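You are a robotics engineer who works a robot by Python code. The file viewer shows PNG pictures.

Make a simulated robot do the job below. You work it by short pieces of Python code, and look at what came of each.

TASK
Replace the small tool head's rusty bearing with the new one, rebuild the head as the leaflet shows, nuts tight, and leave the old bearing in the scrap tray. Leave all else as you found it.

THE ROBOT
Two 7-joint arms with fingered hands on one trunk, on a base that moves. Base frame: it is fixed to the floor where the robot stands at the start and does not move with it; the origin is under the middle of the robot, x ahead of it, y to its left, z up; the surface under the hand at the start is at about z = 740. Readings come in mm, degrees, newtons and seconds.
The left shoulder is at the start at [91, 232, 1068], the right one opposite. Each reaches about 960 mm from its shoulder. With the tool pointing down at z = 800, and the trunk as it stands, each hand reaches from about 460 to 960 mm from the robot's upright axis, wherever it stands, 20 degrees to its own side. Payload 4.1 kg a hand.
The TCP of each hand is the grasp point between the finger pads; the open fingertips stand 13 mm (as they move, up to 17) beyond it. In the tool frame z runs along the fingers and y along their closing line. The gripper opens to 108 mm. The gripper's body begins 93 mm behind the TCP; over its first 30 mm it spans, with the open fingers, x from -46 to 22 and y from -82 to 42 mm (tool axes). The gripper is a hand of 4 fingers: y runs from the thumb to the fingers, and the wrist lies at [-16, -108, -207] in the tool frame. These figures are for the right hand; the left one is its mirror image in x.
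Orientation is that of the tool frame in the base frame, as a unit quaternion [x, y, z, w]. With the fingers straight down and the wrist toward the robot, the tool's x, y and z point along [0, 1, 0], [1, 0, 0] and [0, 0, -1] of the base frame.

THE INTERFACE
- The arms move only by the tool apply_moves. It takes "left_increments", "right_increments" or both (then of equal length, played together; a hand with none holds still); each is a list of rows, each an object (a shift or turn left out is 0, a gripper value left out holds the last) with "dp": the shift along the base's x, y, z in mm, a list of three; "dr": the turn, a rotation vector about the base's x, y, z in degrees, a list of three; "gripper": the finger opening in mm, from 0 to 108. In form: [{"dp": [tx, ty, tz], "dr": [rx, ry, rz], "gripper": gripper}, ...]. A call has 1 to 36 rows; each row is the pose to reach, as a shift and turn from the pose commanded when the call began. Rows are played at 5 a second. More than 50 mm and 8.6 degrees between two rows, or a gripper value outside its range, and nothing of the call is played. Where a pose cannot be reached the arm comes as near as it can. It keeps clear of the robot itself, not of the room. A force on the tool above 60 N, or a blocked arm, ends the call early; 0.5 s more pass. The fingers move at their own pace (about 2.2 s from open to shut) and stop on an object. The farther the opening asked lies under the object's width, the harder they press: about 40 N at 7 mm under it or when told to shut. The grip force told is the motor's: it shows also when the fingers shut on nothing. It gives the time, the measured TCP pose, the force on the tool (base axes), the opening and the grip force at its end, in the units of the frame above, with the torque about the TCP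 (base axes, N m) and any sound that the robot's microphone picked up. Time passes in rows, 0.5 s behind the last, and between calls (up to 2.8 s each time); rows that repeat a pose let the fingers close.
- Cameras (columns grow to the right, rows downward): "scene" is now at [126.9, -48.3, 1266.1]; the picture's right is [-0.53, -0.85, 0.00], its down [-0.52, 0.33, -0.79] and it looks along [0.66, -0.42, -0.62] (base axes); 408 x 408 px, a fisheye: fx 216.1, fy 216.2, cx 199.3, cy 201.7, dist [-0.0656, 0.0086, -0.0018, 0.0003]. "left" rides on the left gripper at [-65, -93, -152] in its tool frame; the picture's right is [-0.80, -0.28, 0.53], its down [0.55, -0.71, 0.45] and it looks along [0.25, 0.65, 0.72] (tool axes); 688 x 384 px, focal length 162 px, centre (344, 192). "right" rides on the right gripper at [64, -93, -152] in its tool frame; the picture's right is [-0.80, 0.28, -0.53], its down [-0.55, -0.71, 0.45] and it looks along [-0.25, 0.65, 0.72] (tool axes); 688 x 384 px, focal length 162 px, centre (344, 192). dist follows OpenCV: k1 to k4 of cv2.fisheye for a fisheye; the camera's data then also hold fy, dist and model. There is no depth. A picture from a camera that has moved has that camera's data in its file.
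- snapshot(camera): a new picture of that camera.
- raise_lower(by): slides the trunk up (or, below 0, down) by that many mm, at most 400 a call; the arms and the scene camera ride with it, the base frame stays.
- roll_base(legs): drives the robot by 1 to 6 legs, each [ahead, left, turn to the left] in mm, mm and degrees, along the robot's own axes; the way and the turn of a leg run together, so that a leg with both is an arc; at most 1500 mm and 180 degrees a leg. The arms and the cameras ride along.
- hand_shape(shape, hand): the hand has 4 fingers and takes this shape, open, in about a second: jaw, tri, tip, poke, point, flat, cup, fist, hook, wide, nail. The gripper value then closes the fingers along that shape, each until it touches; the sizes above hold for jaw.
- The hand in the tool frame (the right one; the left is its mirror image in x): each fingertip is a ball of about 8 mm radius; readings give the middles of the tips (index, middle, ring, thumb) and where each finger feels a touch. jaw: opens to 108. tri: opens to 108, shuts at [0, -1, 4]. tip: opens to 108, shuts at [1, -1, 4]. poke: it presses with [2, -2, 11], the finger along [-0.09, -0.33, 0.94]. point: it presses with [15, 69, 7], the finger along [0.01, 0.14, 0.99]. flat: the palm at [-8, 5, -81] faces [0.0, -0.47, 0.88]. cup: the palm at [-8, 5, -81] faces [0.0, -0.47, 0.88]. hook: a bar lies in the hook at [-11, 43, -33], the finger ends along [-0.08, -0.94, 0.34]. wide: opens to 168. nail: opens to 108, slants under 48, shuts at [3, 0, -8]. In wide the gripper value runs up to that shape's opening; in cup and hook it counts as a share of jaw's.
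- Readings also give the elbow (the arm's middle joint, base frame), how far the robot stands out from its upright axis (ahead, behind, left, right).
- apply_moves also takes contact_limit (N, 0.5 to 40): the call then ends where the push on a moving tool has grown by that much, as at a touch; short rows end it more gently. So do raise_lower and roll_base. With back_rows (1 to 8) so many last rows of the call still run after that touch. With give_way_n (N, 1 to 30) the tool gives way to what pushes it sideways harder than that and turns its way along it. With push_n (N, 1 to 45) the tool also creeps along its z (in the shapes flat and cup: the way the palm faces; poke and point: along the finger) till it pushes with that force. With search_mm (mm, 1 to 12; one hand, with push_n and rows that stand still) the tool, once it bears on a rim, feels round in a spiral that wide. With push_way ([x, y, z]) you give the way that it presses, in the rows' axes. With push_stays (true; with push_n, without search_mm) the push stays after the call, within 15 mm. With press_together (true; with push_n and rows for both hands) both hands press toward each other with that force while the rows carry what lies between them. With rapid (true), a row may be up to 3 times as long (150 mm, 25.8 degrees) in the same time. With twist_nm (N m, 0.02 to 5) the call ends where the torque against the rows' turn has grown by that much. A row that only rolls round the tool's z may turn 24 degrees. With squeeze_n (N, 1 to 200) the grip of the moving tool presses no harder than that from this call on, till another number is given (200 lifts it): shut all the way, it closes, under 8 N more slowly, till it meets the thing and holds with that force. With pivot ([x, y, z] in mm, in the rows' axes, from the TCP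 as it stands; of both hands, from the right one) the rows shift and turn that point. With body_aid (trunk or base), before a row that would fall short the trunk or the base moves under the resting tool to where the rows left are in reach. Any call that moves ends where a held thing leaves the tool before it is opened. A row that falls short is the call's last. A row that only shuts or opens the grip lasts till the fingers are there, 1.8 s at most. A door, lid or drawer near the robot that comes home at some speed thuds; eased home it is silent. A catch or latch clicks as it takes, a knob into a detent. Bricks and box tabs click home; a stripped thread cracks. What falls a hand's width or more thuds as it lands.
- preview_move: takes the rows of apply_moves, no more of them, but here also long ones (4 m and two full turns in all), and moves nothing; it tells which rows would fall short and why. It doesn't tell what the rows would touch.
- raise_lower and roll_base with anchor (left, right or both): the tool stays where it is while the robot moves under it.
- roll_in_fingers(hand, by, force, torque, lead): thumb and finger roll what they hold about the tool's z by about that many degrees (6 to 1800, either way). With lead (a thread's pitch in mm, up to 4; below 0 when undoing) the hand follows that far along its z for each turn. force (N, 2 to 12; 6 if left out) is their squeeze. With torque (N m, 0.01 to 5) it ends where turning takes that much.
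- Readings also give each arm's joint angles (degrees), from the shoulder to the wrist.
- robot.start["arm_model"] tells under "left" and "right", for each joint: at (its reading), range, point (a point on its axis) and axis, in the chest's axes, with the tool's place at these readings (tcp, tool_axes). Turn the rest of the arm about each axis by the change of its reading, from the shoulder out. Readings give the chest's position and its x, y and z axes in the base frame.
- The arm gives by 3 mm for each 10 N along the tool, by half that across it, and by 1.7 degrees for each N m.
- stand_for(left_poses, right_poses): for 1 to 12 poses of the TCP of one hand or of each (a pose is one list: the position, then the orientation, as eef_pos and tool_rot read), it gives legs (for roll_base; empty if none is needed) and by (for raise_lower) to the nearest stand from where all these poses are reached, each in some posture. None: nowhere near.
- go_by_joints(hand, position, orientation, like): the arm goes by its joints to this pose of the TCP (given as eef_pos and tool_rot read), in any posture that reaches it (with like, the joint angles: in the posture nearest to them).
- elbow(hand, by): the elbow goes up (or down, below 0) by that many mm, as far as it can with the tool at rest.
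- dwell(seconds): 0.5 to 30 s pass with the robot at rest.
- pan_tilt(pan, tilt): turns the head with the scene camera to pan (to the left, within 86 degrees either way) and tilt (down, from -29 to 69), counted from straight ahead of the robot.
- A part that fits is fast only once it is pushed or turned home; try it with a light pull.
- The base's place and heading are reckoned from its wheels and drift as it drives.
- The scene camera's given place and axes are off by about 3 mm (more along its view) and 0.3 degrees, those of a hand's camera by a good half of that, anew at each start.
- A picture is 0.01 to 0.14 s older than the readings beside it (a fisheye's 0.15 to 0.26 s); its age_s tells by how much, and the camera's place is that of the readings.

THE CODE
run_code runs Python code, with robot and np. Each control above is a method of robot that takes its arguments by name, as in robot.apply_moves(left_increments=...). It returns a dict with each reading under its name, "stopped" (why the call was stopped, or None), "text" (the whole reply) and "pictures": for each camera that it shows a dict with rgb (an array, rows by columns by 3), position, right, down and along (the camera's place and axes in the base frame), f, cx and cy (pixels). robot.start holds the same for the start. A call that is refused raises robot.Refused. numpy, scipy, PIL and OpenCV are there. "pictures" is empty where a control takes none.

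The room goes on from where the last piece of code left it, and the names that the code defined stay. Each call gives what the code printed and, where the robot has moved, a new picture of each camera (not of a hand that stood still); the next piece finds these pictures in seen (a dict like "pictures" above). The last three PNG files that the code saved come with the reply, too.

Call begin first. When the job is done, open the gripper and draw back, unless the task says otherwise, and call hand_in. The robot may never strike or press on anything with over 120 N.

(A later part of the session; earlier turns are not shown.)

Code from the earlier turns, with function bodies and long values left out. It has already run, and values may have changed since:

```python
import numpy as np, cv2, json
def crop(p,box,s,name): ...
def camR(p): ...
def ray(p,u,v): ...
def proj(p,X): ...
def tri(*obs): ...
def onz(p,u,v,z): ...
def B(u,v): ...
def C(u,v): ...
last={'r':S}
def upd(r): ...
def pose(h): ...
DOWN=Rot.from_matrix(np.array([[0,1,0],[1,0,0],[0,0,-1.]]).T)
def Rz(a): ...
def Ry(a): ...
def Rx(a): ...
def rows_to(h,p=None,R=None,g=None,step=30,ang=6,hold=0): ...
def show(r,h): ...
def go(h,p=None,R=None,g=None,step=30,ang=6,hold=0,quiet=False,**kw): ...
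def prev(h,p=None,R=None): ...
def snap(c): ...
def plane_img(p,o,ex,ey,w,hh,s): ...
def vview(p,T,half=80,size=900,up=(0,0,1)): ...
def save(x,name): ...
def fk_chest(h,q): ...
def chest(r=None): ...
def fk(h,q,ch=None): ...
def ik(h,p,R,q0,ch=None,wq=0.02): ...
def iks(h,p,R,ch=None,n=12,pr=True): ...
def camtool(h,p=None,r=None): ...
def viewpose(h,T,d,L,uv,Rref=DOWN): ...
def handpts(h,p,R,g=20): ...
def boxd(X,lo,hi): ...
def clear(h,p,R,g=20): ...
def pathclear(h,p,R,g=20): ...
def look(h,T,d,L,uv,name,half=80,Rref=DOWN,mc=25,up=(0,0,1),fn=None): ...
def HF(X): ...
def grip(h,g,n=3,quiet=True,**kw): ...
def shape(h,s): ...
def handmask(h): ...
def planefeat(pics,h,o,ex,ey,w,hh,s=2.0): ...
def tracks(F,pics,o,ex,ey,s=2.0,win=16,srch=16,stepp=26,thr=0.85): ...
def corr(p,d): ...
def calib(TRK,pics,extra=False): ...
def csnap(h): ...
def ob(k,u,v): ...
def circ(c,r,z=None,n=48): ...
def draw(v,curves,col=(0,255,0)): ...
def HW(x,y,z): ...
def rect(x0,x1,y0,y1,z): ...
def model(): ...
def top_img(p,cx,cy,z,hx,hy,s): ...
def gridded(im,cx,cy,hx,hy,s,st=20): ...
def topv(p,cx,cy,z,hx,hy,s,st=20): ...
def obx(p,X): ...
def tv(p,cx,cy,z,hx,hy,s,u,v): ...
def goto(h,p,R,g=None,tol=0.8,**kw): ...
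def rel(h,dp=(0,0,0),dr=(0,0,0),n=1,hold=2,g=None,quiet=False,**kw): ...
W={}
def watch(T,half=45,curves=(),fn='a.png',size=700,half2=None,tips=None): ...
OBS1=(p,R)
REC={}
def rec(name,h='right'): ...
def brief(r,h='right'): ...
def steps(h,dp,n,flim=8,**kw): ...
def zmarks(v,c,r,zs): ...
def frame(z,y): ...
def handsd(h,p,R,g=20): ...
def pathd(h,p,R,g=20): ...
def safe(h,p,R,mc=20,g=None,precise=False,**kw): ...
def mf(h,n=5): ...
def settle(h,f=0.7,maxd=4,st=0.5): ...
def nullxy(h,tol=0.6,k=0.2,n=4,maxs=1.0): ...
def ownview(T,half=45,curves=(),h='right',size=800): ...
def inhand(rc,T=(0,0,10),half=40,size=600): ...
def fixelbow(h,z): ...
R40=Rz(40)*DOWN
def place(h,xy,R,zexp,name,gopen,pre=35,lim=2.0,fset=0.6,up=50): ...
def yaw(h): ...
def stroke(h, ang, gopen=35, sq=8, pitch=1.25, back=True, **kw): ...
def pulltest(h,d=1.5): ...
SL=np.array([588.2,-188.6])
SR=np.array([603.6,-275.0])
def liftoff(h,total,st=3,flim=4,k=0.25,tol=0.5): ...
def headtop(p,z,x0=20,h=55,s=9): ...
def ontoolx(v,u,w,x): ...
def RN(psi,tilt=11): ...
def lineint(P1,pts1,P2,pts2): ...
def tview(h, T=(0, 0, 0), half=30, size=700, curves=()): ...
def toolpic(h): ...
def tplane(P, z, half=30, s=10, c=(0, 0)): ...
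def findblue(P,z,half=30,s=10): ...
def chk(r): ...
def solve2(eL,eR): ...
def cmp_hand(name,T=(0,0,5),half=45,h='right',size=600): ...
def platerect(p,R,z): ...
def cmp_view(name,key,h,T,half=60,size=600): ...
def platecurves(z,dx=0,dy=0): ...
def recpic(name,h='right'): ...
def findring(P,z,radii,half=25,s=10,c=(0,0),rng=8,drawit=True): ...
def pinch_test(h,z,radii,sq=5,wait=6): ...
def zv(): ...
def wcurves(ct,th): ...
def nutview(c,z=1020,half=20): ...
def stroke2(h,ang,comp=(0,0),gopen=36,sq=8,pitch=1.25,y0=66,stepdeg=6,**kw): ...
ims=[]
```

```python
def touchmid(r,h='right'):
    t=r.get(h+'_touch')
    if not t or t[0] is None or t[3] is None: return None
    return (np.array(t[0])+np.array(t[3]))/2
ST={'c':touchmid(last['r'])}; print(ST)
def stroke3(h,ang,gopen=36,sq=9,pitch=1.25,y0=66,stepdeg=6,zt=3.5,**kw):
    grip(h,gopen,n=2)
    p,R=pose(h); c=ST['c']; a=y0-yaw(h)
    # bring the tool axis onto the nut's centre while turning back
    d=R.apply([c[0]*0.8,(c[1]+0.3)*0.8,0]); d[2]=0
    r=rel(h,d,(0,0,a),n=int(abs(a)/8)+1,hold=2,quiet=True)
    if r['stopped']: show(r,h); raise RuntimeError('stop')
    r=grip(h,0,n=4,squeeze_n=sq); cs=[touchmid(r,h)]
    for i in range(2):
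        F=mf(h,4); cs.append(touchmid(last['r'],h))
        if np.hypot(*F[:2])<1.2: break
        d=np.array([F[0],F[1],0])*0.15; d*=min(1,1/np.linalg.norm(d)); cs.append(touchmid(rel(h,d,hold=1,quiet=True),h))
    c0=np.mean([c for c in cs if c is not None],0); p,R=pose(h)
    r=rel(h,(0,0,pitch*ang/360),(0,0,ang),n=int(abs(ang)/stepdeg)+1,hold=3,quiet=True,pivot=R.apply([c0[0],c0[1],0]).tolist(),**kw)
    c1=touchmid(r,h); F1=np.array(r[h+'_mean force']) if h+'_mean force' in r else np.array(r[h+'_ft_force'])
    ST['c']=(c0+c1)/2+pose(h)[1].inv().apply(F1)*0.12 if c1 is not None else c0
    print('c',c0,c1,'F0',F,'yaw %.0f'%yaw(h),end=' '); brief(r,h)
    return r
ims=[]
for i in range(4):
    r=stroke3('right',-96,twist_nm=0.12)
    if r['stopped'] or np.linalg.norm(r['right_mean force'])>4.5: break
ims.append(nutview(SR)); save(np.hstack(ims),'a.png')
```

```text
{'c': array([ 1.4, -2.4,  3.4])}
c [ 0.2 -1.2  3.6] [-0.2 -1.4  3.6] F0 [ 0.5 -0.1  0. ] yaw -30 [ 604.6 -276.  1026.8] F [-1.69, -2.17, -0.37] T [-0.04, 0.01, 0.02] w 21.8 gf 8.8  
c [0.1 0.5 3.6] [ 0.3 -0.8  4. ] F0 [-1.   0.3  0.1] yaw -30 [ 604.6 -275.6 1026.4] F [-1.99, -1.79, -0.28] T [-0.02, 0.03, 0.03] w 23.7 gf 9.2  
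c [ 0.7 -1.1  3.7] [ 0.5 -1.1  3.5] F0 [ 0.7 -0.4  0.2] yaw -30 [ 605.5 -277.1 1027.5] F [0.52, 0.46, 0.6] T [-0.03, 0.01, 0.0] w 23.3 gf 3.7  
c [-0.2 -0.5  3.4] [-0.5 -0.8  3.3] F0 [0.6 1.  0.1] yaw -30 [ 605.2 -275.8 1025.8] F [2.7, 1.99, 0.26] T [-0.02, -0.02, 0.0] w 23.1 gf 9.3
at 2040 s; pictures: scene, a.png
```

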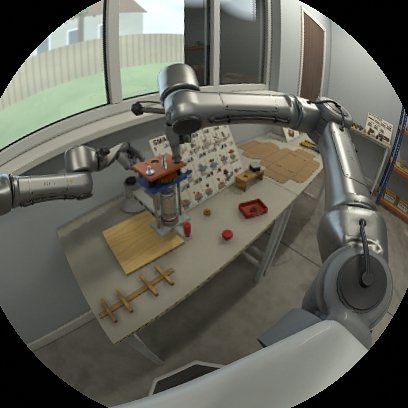

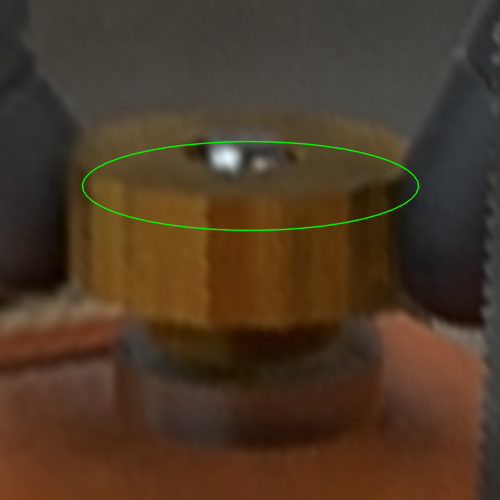

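```python
ims=[]
for i in range(7):
    r=stroke3('right',-96,twist_nm=0.1,sq=10)
    if r['stopped'] or np.linalg.norm(r['right_mean force'])>5 or abs(r['right_wrist_torque'][2])>0.09: break
ims.append(nutview(SR)); save(np.hstack(ims),'a.png'); print(r['text'][-700:])
```

```text
c [0.5 0.9 3.2] [-0.5 -1.   4.5] F0 [ 2.5  1.3 -0.1] yaw -30 [ 603.6 -275.6 1027.1] F [0.11, -1.91, 0.05] T [-0.02, -0.03, -0.01] w 22.5 gf 4.8  
c [0.1 0.4 3.5] [0.2 0.8 3.1] F0 [ 0.4 -0.9  0. ] yaw -30 [ 604.  -272.1 1025. ] F [0.29, -1.8, -0.21] T [0.04, -0.03, 0.01] w 24.0 gf 9.7  
c [0.7 0.1 3.4] [-0.2 -0.2  3.5] F0 [-0.   1.1  0. ] yaw -30 [ 603.7 -274.7 1024.5] F [-0.01, -2.17, 0.0] T [0.0, -0.01, 0.04] w 23.8 gf 9.4  
c [ 0.1 -0.4  3.5] [-0.1 -0.9  4.1] F0 [1.8 0.5 0.3] yaw -30 [ 604.1 -275.1 1024.5] F [2.24, 0.46, 0.34] T [0.01, -0.05, 0.05] w 21.3 gf 10.7  
c [1.  0.4 3.7] [0.3 0.5 3.5] F0 [ 1.1  0.3 -0.1] yaw -31 [ 604.  -276.7 1025.1] F [3.82, -0.05, 0.14] T [0.01, -0.02, 0.04] w 23.1 gf 10.0  
c [-0.  -0.4  3.4] [ 0.2 -0.6  3.2] F0 [ 0.5 -0.3  0. ] yaw -30 [ 603.9 -275.4 1025.1] F [1.22, 0.26, 0.39] T [0.0, 0.01, 0.06] w 23.0 gf 9.6  
c [ 0.3 -0.2  3.9] [-0.2 -0.9  4.1] F0 [2.1 0.5 0.6] yaw -30 [ 604.8 -276.  1024.1] F [0.09, -1.32, 0.77] T [0.0, -0.02, 0.02] w 18.7 gf 10.1  
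t_torque: [0.0, -0.02, 0.02]
right_gripper_width: 18.7
right_gripper_force: 10.1
right_shape: tip
right_fingertips: [[0.9, 17.2, 4.4], [-9.8, -3.6, -63.1], [-27.1, -5.1, -71.3], [-0.9, -20.0, 3.6]]
right_touch: [[0.8, 12.4, 5.3], -, -, [-1.3, -14.2, 2.9]]
right_joint angles: [95.1, 76.3, -74.8, 127.7, 73.4, -94.4, 100.2]
right_elbow: [313.1, -523.8, 1199.8]
right joints allow a turn about the tool's z of: [120.0, -250.0]
trunk travel left (down, up): [-564.0, 376.0]
robot x, y, heading: [2.7, 5.3, -0.1]
stands out: [812.0, 289.0, 313.0, 598.0]
chest position: [4.1, -1.6, 1058.1]
chest axes: [[1.0, 0.0001, -0.0045], [-0.0001, 1.0, 0.0014], [0.0045, -0.0014, 1.0]]
head pan, tilt: [-32.3, 38.0]
at 2142 s; pictures: scene, right, a.png
```

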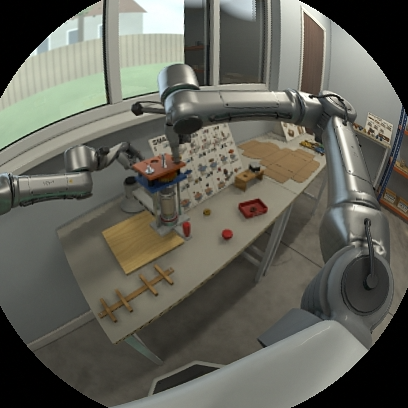

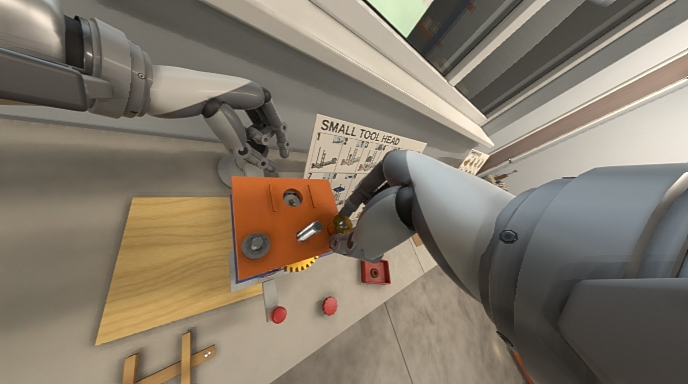

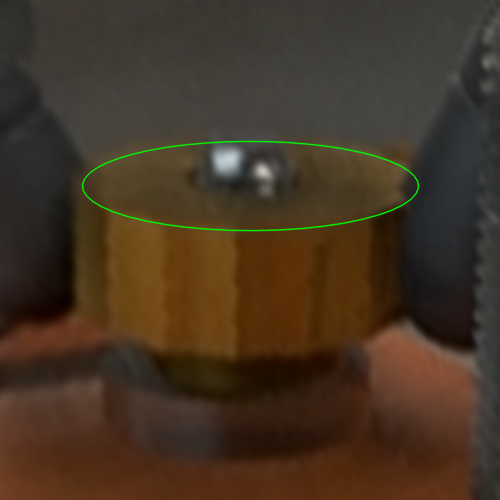

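```python
fixelbow('right',1160)
ims=[]
for i in range(3):
    r=stroke3('right',-96,twist_nm=0.1,sq=14,stepdeg=4)
    ims.append(nutview(SR))
    if r['stopped'] or np.linalg.norm(r['right_mean force'])>5 or abs(r['right_wrist_torque'][2])>0.09: break
save(np.hstack(ims),'a.png'); show(r,'right')
```

```text
elbow [326.9, -523.3, 1163.0] [84.4, 73.4, -61.4, 127.5, 70.7, -101.5, 98.3] [604.8, -276.2, 1024.2]
c [-0.4 -0.2  4.1] [-0.3 -1.2  4.3] F0 [-0.3  2.6  0.3] yaw -30 [ 605.4 -275.  1024.2] F [1.44, -0.6, 0.75] T [-0.01, -0.05, 0.11] w 20.2 gf 14.0  
right pos [ 605.4 -275.  1024.2] rv [ -0.2   0.1 -30. ] F [1.6, 0.0, 1.3] T [-0.01, -0.05, 0.11] w 20.2 gf 14.0 stop None t 2161.7
    left_mean force: [-0.06, 0.15, -0.21] | right_mean force: [1.44, -0.6, 0.75] | right_touch: [[-1.0, 12.8, 5.2], -, -, [0.3, -15.2, 3.5]] | right joints allow a turn about the tool's z of: [120.0, -250.0]
at 2162 s; pictures: scene, a.png
```

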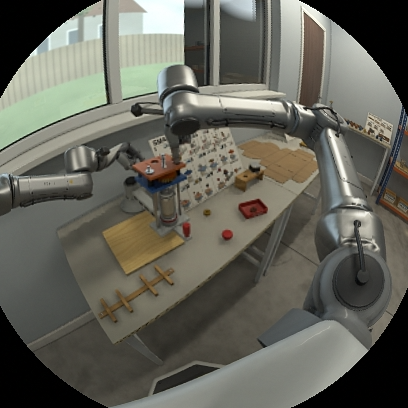

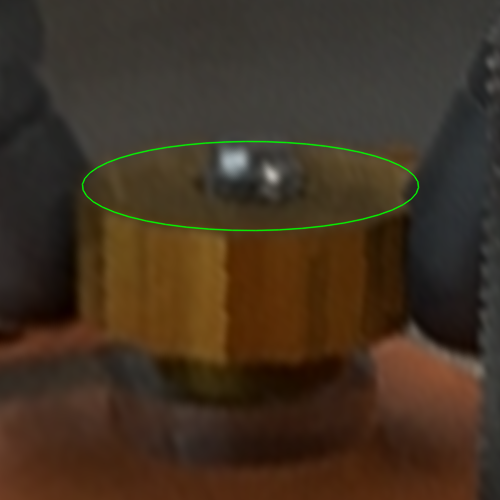

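```python
def mt(h,n=3):
    T=[];F=[]
    for i in range(n):
        r=upd(robot.dwell(seconds=0.5)); T.append(r[h+'_wrist_torque']); F.append(r[h+'_mean force'])
    return np.mean(T,0),np.mean(F,0)
def regrip(h,y0,sq,gopen=36):
    grip(h,gopen,n=2); p,R=pose(h); c=ST['c']; a=y0-yaw(h)
    d=R.apply([c[0]*0.8,(c[1]+0.3)*0.8,0]); d[2]=0
    chk(rel(h,d,(0,0,a),n=int(abs(a)/8)+1,hold=2,quiet=True))
    r=grip(h,0,n=5,squeeze_n=sq); nullxy(h,tol=1.0,k=0.15,n=3)
    ST['c']=np.mean([touchmid(rel(h,hold=1,quiet=True),h) for i in range(3)],0); print('c',ST['c'])
def snug(h,c,target,st=4,nmax=12):
    ims=[nutview(c)]; print('T0',mt(h))
    for i in range(nmax):
        p,R=pose(h); r=rel(h,(0,0,0),(0,0,-st),n=2,hold=1,quiet=True,pivot=R.apply([ST['c'][0],ST['c'][1],0]).tolist())
        T,F=mt(h); print('yaw %.1f'%yaw(h),np.round(T,3).tolist(),F,last['r']['right_touch'],last['r']['right_gripper_force'],[l for l in r['text'].split('\n') if 'sound' in l or 'crack' in l])
        ims.append(nutview(c))
        if T[2]>target or np.linalg.norm(F)>6: break
    return ims
regrip('right',10,20)
ims=snug('right',SR,0.22,st=4,nmax=8)
ims=[i[100:420] for i in ims]; ims+= [np.zeros_like(ims[0])]*((-len(ims))%3)
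save(np.vstack([np.hstack(ims[i:i+3]) for i in range(0,len(ims),3)]),'a.png')
```

```text
null [ 604.4 -276.1 1024.4] [-0.7 -2.6  0. ]
  null [ 604.4 -276.1 1024.5] [-0.9 -1.9  0.3]
  null [ 603.9 -276.4 1024.7] [ 0.7 -0.7  0. ]
c [ 0.3 -0.2  3.5]
T0 (array([ 0. , -0.1, -0. ]), array([-0.6, -0.4,  0. ]))
yaw 5.8 [0.007, -0.06, 0.08] [ 1.1 -0.9  0.4] [[1.1, 13.6, 3.7], None, None, [1.6, -14.5, 1.7]] 20.3 []
yaw 1.9 [0.0, -0.06, 0.107] [-1.  -1.   0.2] [[2.7, 13.8, 4.2], None, None, [0.5, -14.1, 2.0]] 19.7 []
yaw -1.9 [0.02, -0.02, 0.093] [-1.3  0.3  0.2] [[2.6, 13.0, 4.2], None, None, [1.1, -13.7, 2.1]] 20.4 []
yaw -6.2 [0.02, -0.013, -0.043] [-0.4 -1.3 -0.1] [[3.6, 13.0, 4.5], None, None, [0.8, -13.9, 3.3]] 20.5 []
yaw -10.3 [-0.01, -0.007, 0.043] [-2.2 -3.3 -0.3] [[4.1, 13.0, 4.0], None, None, [1.3, -14.0, 2.8]] 19.6 []
yaw -14.1 [0.0, -0.023, 0.11] [-1.1 -1.1  0.1] [[-1.2, 13.1, 4.3], None, None, [-0.1, -13.9, 1.6]] 20.5 []
yaw -18.1 [0.0, -0.013, 0.113] [-1.4  1.4  0.1] [[-0.9, 13.2, 4.6], None, None, [0.6, -13.8, 2.3]] 20.2 []
yaw -22.0 [0.007, 0.02, 0.133] [-2.2  1.4  0.3] [[-0.5, 12.9, 3.8], None, None, [0.4, -14.1, 1.9]] 19.9 []
at 2199 s; pictures: scene, right, a.png
```

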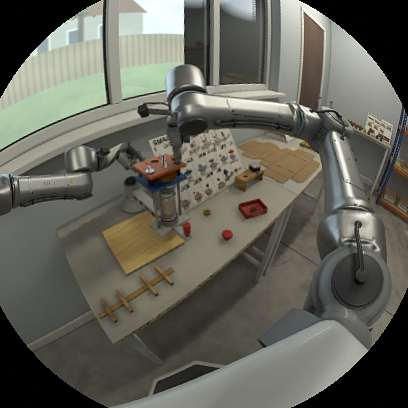

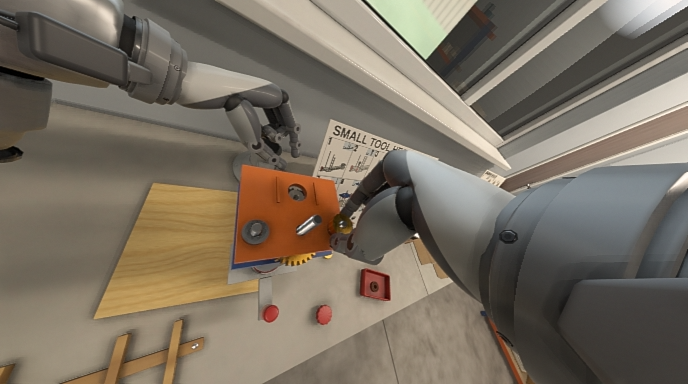

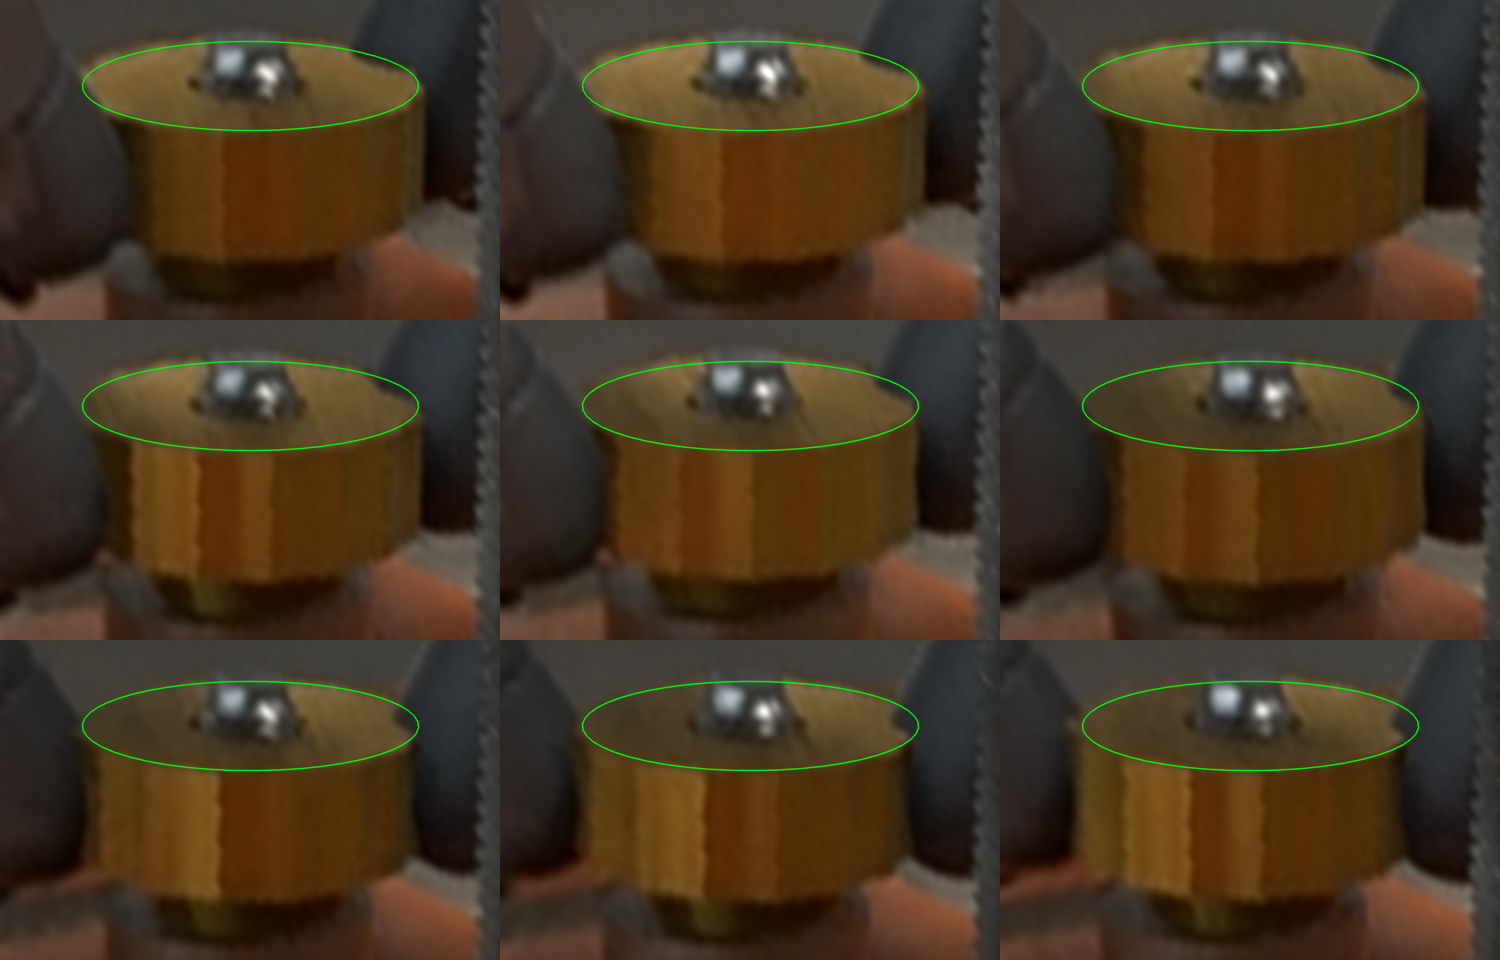

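```python
regrip('right',20,20)
ims=snug('right',SR,0.22,st=6,nmax=8)
def sheet(ims):
    ims=[i[100:420] for i in ims]; ims+= [np.zeros_like(ims[0])]*((-len(ims))%3)
    save(np.vstack([np.hstack(ims[i:i+3]) for i in range(0,len(ims),3)]),'a.png')
sheet(ims)
```

```text
null [ 605.4 -275.  1023.2] [ 0.8 -0.6  0. ]
c [-0.  -0.5  3.5]
T0 (array([0. , 0. , 0.1]), array([-0.1,  0.9,  0.3]))
yaw 14.1 [0.007, 0.037, 0.11] [ 1.1  0.6 -0.2] [[0.4, 13.2, 4.1], None, None, [0.7, -13.9, 3.3]] 19.9 []
yaw 8.3 [-0.003, 0.027, 0.14] [-1.6  1.6  0.1] [[0.1, 11.8, 3.8], None, None, [-0.1, -14.0, 3.1]] 19.8 []
yaw 2.3 [0.013, 0.003, 0.123] [-2.2  2.5  0.2] [[0.4, 13.5, 4.3], None, None, [-0.2, -14.3, 2.8]] 20.2 []
yaw -3.6 [0.01, -0.03, 0.13] [-1.6  1.9  0. ] [[0.1, 12.8, 3.9], None, None, [0.2, -14.4, 2.6]] 20.2 []
yaw -9.7 [0.01, -0.03, 0.123] [-2.1  2.3  0.2] [[0.6, 11.7, 4.0], None, None, [0.1, -13.8, 1.5]] 19.7 []
yaw -15.4 [-0.01, -0.03, 0.14] [-1.1 -1.2  0.3] [[0.0, 12.9, 3.9], None, None, [-0.2, -14.2, 2.6]] 20.0 []
yaw -21.6 [-0.013, -0.04, 0.17] [ 1.   1.  -0.1] [[0.3, 13.3, 4.4], None, None, [-0.4, -15.0, 1.7]] 19.6 []
yaw -27.6 [0.003, -0.01, 0.147] [-0.5  1.4  0.1] [[0.2, 11.7, 3.9], None, None, [-0.4, -14.4, 2.4]] 19.6 []
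at 2230 s; pictures: scene, right, a.png
```

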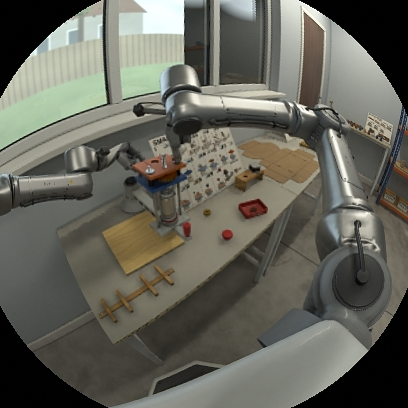

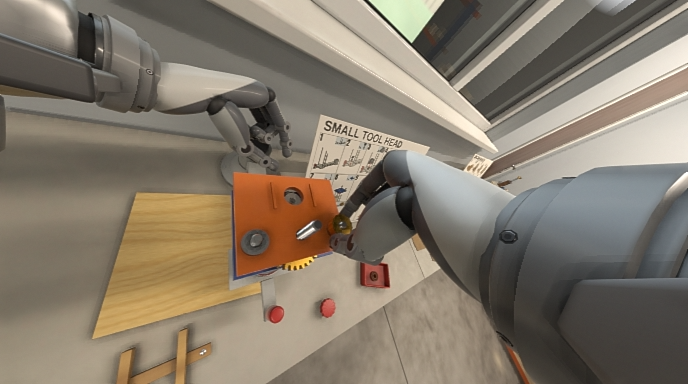

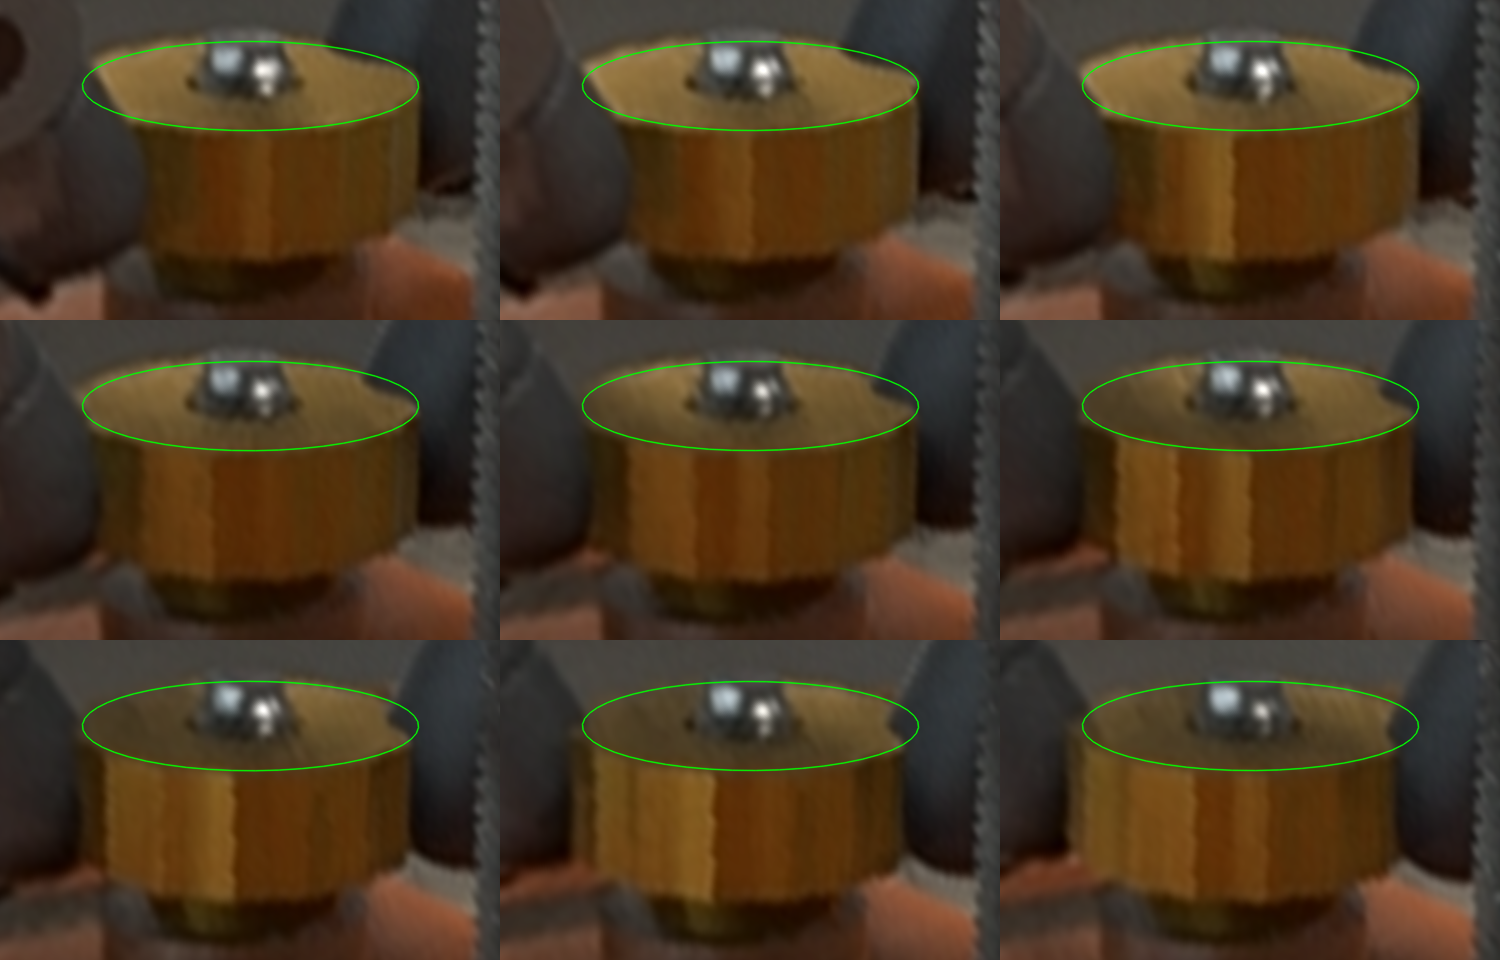

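```python
regrip('right',50,22)
ims=snug('right',SR,0.205,st=10,nmax=8)
sheet(ims); print([k for k in last['r'] if 'sound' in k or 'hear' in k])
```

```text
null [ 604.7 -275.  1023. ] [2.  0.1 0.2]
  null [ 604.7 -275.  1023. ] [ 1.8 -0.1  0. ]
  null [ 604.7 -275.  1023. ] [ 2.1  0.2 -0. ]
c [ 0.2 -0.   3.6]
T0 (array([0., 0., 0.]), array([-2.5,  0.3,  0.1]))
yaw 40.4 [0.03, -0.003, 0.163] [-1.4  1.  -0. ] [[-0.4, 12.6, 4.1], None, None, [-0.6, -14.1, 2.7]] 22.1 []
yaw 30.7 [0.01, 0.007, 0.147] [-1.6  1.4  0.3] [[0.4, 12.6, 4.2], None, None, [0.4, -14.4, 3.0]] 21.9 []
yaw 20.4 [0.017, -0.033, 0.197] [-1.4  2.2  0.2] [[0.1, 12.9, 3.6], None, None, [1.0, -14.1, 3.0]] 22.2 []
yaw 10.6 [0.007, -0.007, 0.333] [-0.2 -0.1 -0.1] [[-0.2, 12.9, 4.1], None, None, [0.8, -13.6, 2.7]] 22.1 []
[]
at 2255 s; pictures: scene, right, a.png
```

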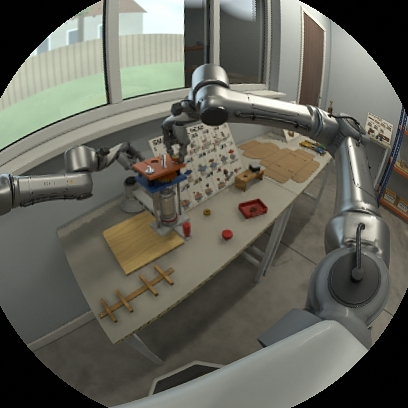

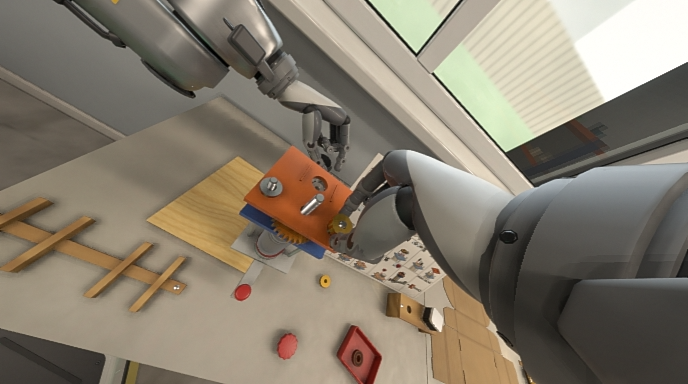

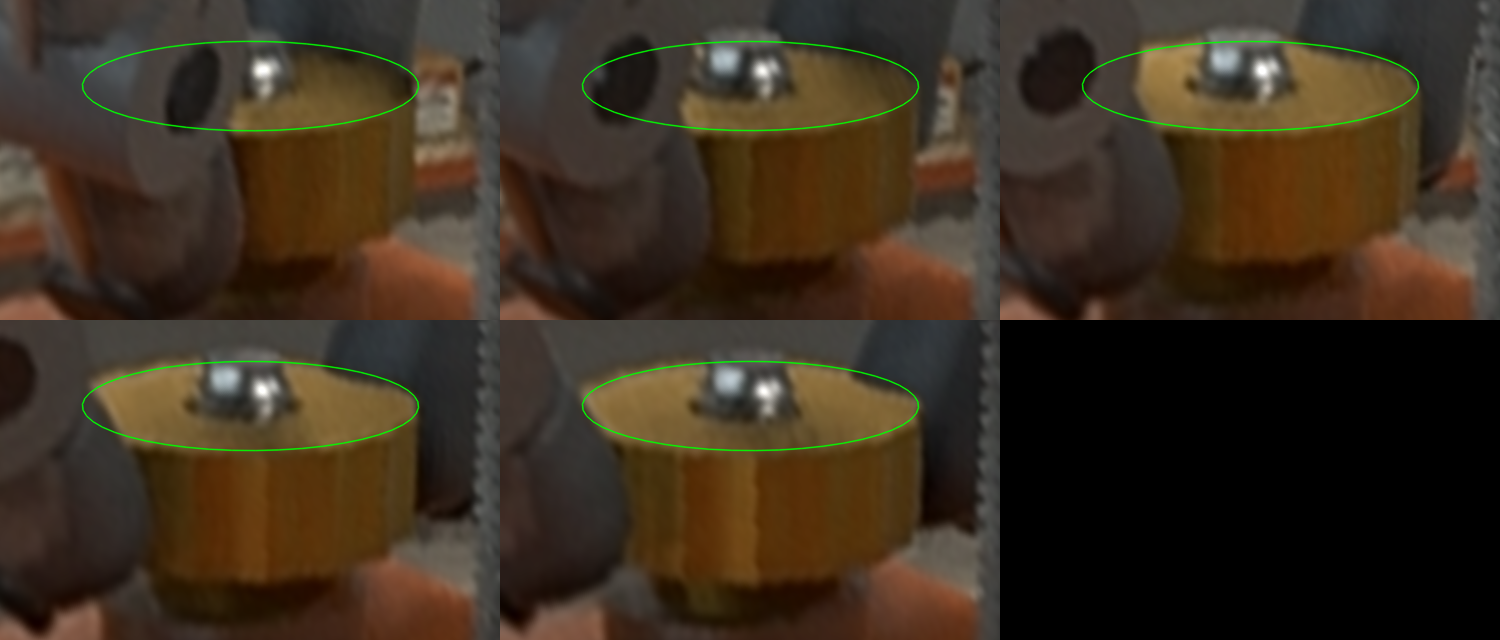

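```python
print([l for l in last['r']['text'].split('\n') if 'sound' in l.lower() or 'heard' in l.lower()])
r=grip('right',38,n=4); brief(r)
r=rel('right',(0,0,25),n=5,hold=1,contact_limit=2.5,quiet=True); chk(r)
r=rel('right',(0,0,30),n=3,hold=1,quiet=True); chk(r)
W['left']=csnap('left'); a=vview(W['left'],[603.9,-274.7,1015],25,500)['rgb']
safe('right',[610,-400,1060],R40,mc=5)
safe('left',[760,-120,970],OBS1[1],mc=10)
safe('left',OBS1[0],OBS1[1],mc=10,precise=True)
safe('right',[627.5,-396.3,800],R40,mc=5)
goto('right',[627.5,-396.3,768],R40)
r=rel('right',(0,0,-13),n=7,hold=3,contact_limit=2,quiet=True); brief(r); print(r.get('right_touch'),r['right_fingertips'])
P=toolpic('right'); z=pose('right')[0][2]-755.7
c,im=findring(P,z,(13.3,4),rng=6); print(z,c)
save(np.hstack([a,im]),'a.png')
```

```text
[]
[ 605.1 -276.2 1023.1] F [-0.1, 0.0, 0.14] T [-0.02, 0.06, 0.0] w 38.6 gf 0.0  
right pos [ 610.3 -399.8 1060.4] rv [ 0.1 -0.4 39.8] F [0.1, -1.7, 0.2] T [0.01, 0.03, 0.0] w 38.7 gf 0.1 stop None t 2260.5
    right joints allow a turn about the tool's z of: [200.0, -80.0]
left pos [ 759.6 -119.5  972.5] rv [-40.2 -17.3  -4.2] F [0.2, -0.3, -0.1] T [-0.01, 0.0, -0.01] w 15.1 gf 0.0 stop None t 2262.4
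    left joints allow a turn about the tool's z of: [120.0, -130.0]
left pos [ 671.7 -126.9  948.9] rv [-39.8 -17.4  -4.6] F [0.5, -0.1, -0.7] T [0.04, -0.01, -0.01] w 15.1 gf 0.1 stop None t 2265.2
    left_mean force: [-0.1, 0.05, 0.23] | right_mean force: [-0.08, -0.1, 0.43] | left joints allow a turn about the tool's z of: [360.0, -90.0]
right pos [ 626.2 -399.2  800.7] rv [-0.2  0.5 40.4] F [0.2, -0.3, -0.3] T [0.03, 0.0, -0.01] w 38.7 gf 0.1 stop None t 2267.7
    right joints allow a turn about the tool's z of: [160.0, -170.0]
right pos [ 627.3 -396.8  767.3] rv [-0.4  0.1 39.8] F [0.1, 0.7, -0.1] T [0.01, -0.04, 0.01] w 38.7 gf 0.1 stop None t 2270.1
    left_mean force: [0.33, -0.25, -0.25] | right_mean force: [0.44, -0.37, -0.22] | right joints allow a turn about the tool's z of: [160.0, -170.0]
[ 628.1 -397.3  754. ] F [0.0, 0.14, -0.07] T [0.0, 0.0, 0.03] w 38.7 gf 0.0  
None [[0.2, 27.5, 4.5], [-8.9, -4.0, -50.9], [-26.8, -7.4, -60.1], [-1.8, -28.3, 2.8]]
-1.7000000000000455 [0.2 1.6]
at 2272 s; pictures: scene, right, left, a.png
```

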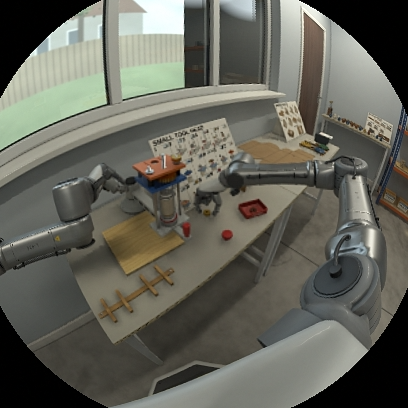

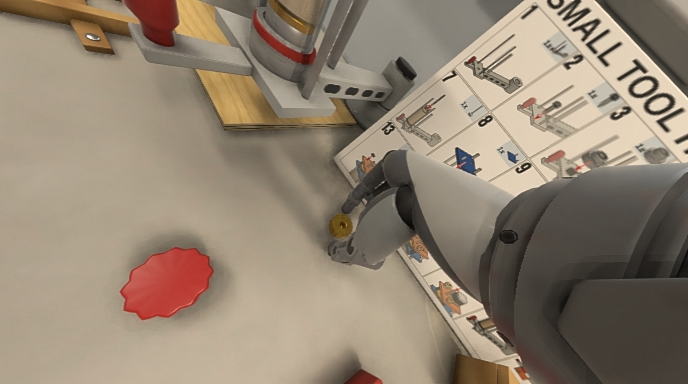

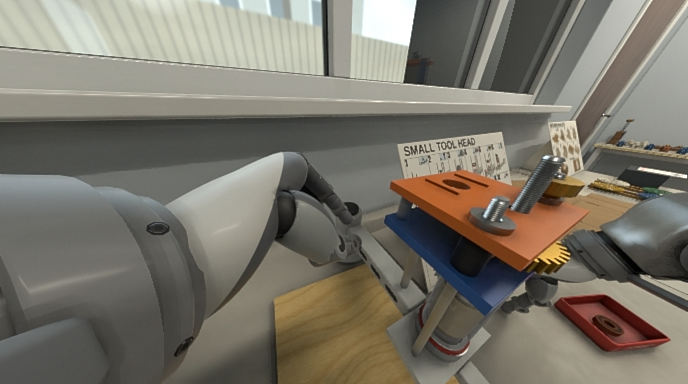

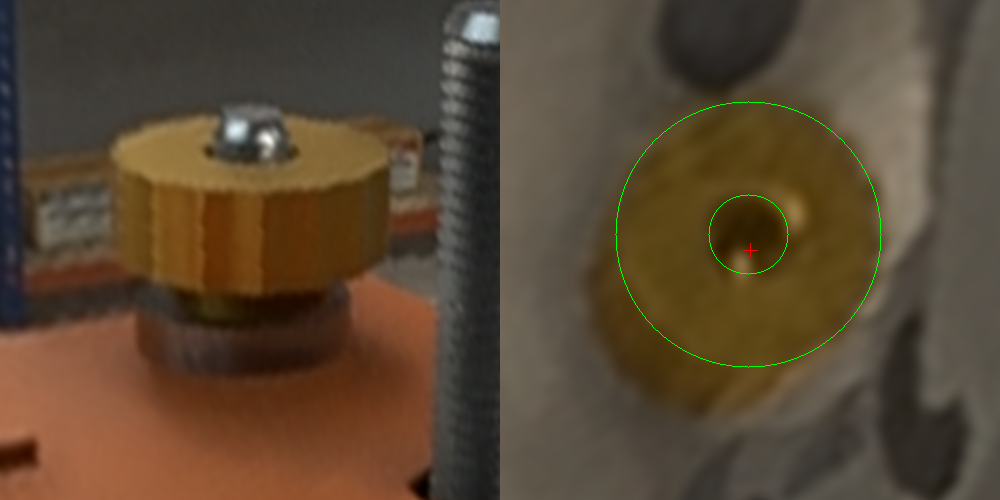

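```python
W['left']=csnap('left')
v=vview(W['left'],[600,-215,1000],70,1000)
save(draw(v,platecurves(1006.2)+[circ([*SL[:2],998],9),circ([*SL[:2],969.4],9),circ([*SL[:2],1028],4)]),'a.png')
save(v['rgb'],'b.png')
```

```text
at 2272 s; pictures: a.png, b.png
```

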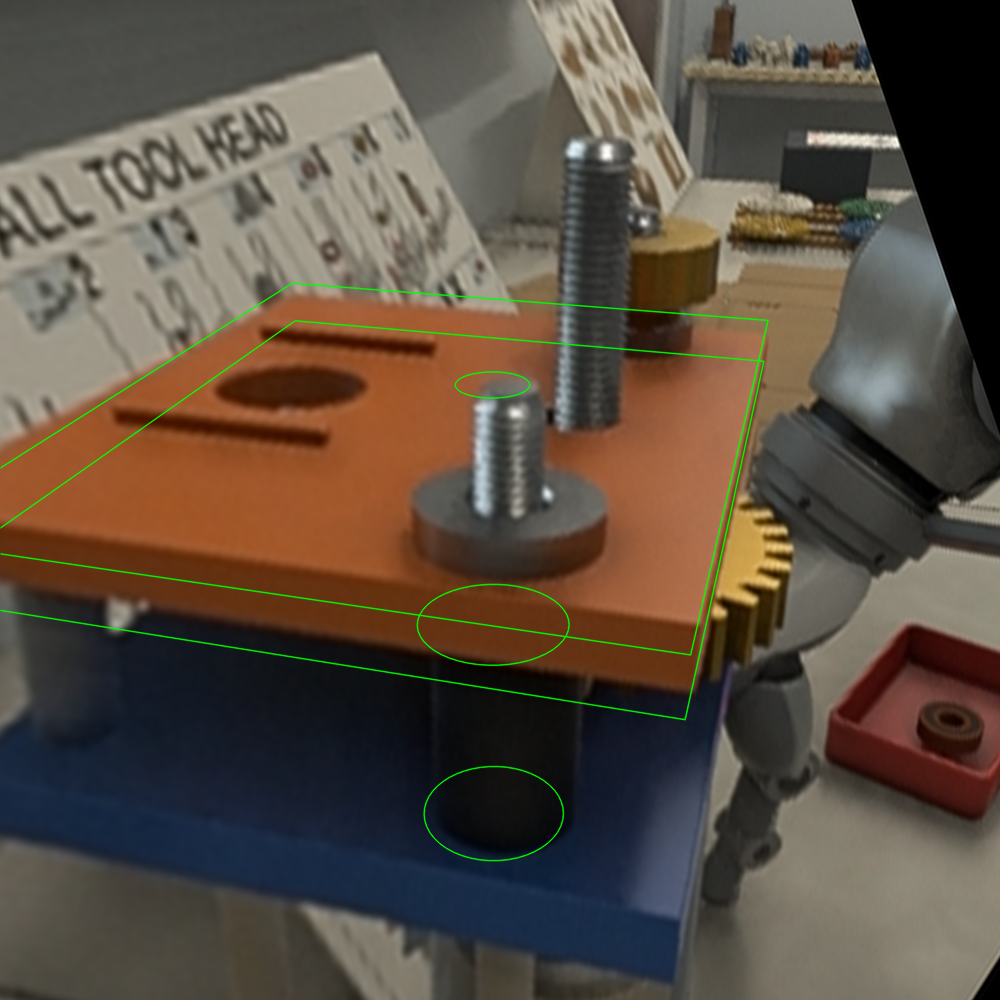

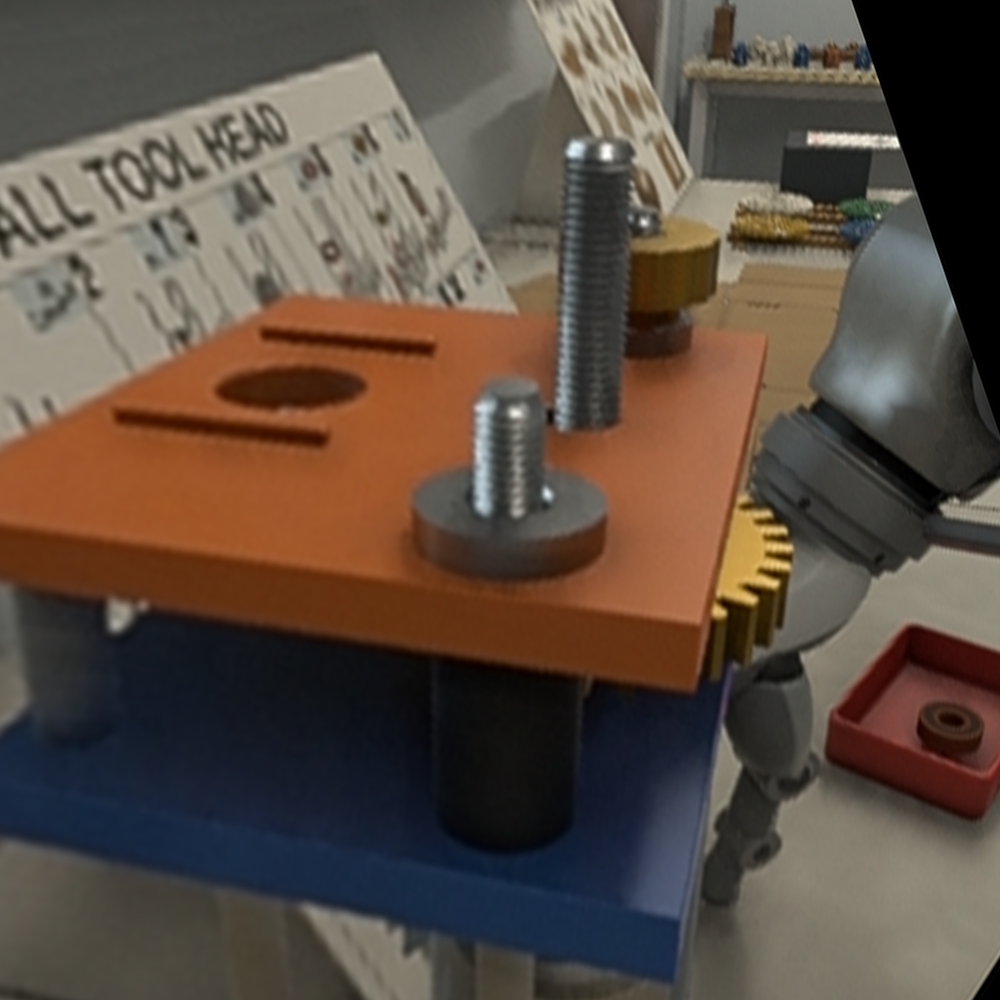

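```python
T=[603.9,-274.7,1020]
ims=[]
for k in ('knob_free','motor_free','nutR_seat'):
    P=REC[k]['oth']; print(k,P['position']); ims.append(draw(vview(P,T,22,480),[circ([*T[:2],1028],3)]))
ims.append(draw(vview(W['left'],T,22,480),[circ([*T[:2],1028],3)])); print(W['left']['position'])
T=[588.2,-188.6,1020]
im2=[draw(vview(P,T,22,480),[circ([*T[:2],1028],3)]) for P in (REC['knob_free']['oth'],REC['motor_free']['oth'],REC['nutL_seat']['oth'],W['left'])]
save(np.vstack([np.hstack(ims),np.hstack(im2)]),'a.png')
```

```text
knob_free [ 438.3 -131.9 1005.3]
motor_free [ 532.1  -78.9 1071.9]
nutR_seat [ 532.1  -78.9 1072. ]
[ 535.4  -81.4 1072.5]
at 2272 s; pictures: a.png
```

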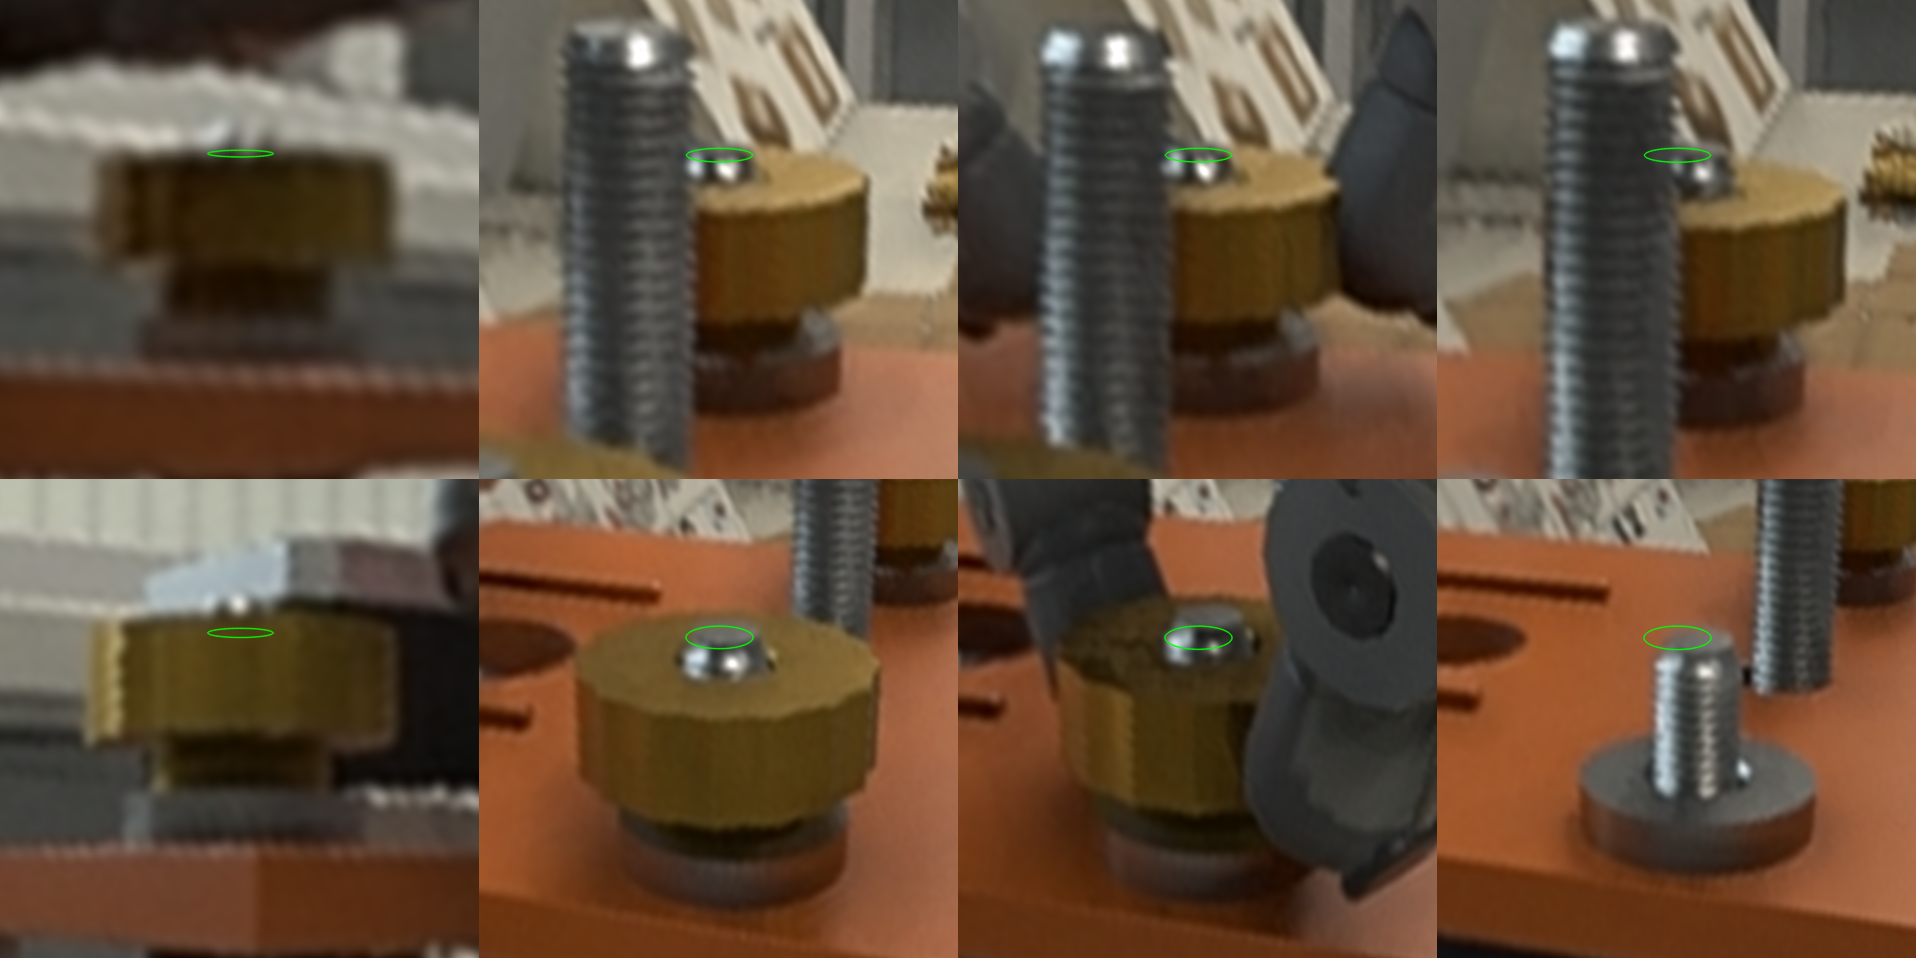

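```python
r=rel('right',(0,0,60),n=4,hold=0,quiet=True); chk(r)
safe('right',[605,-390,1075],Rz(0)*DOWN,mc=5)
safe('right',[604.5,-275.3,1075],Rz(-25)*DOWN,mc=5)
goto('right',[604.5,-275.3,1045],Rz(-25)*DOWN)
r=rel('right',(0,0,-21.5),n=7,hold=2,contact_limit=2.5,quiet=True); brief(r); chk(r)
r=grip('right',0,n=5,squeeze_n=22); nullxy('right',tol=1.0,k=0.15,n=3)
ST['c']=np.mean([touchmid(rel('right',hold=1,quiet=True)) for i in range(3)],0); print('c',ST['c'])
def leftside():
    W['left']=csnap('left'); v=vview(W['left'],[585,-190,1010],30,500); return draw(v,platecurves(1006.2))
def turnsteps(h,sts,lim=9):
    print('T0',np.round(mt(h)[0],3).tolist())
    for st in sts:
        p,R=pose(h); r=rel(h,(0,0,1.25*st/360),(0,0,st),n=int(abs(st)/5)+1,hold=1,quiet=True,pivot=R.apply([ST['c'][0],ST['c'][1],0]).tolist())
        T,F=mt(h,4); print('yaw %.1f'%yaw(h),'Tz %.3f'%T[2],F,last['r']['right_touch'][0],last['r']['right_touch'][3],[l for l in r['text'].split('\n') if 'sound' in l or 'crack' in l])
        if abs(T[2])>lim or np.linalg.norm(F)>6: break
    return T
ims=[leftside()]
turnsteps('right',[4,4,4,4,8,8,16,16,24])
ims.append(leftside()); save(np.hstack(ims),'a.png')
```

```text
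right pos [ 603.7 -390.  1074. ] rv [ 0.2 -0.1  0.1] F [-0.9, -0.8, -0.4] T [0.0, 0.0, -0.01] w 38.7 gf 0.1 stop None t 2275.9
    right joints allow a turn about the tool's z of: [160.0, -120.0]
right pos [ 603.6 -276.3 1074.8] rv [  0.1  -0.1 -24.9] F [-1.0, 0.8, -1.2] T [-0.02, 0.03, -0.03] w 38.7 gf 0.1 stop None t 2277.5
    right joints allow a turn about the tool's z of: [120.0, -230.0]
right pos [ 605.8 -275.3 1044.1] rv [  0.1  -0.1 -24.9] F [0.1, 0.8, -0.3] T [0.05, 0.01, -0.02] w 38.7 gf 0.0 stop None t 2280.0
    left_mean force: [-0.23, -0.16, 0.18] | right_mean force: [-0.04, 0.54, 0.15] | right joints allow a turn about the tool's z of: [120.0, -240.0]
[ 605.3 -274.6 1022.5] F [0.07, 0.5, -0.09] T [0.01, 0.03, 0.01] w 38.7 gf 0.0  
  null [ 605.5 -276.1 1022. ] [-2.1 -2.3 -0.1]
  null [ 605.4 -276.1 1022. ] [-2.3 -1.9  0.2]
  null [ 605.1 -275.1 1022.8] [1.3 0.7 0.2]
c [ 0.1 -0.7  3.9]
T0 [0.003, -0.037, 0.163]
yaw -20.8 Tz 0.065 [3.1 6.3 0.1] [-0.6, 13.4, 4.1] [-0.3, -13.4, 3.3] []
at 2299 s; pictures: scene, right, a.png
```

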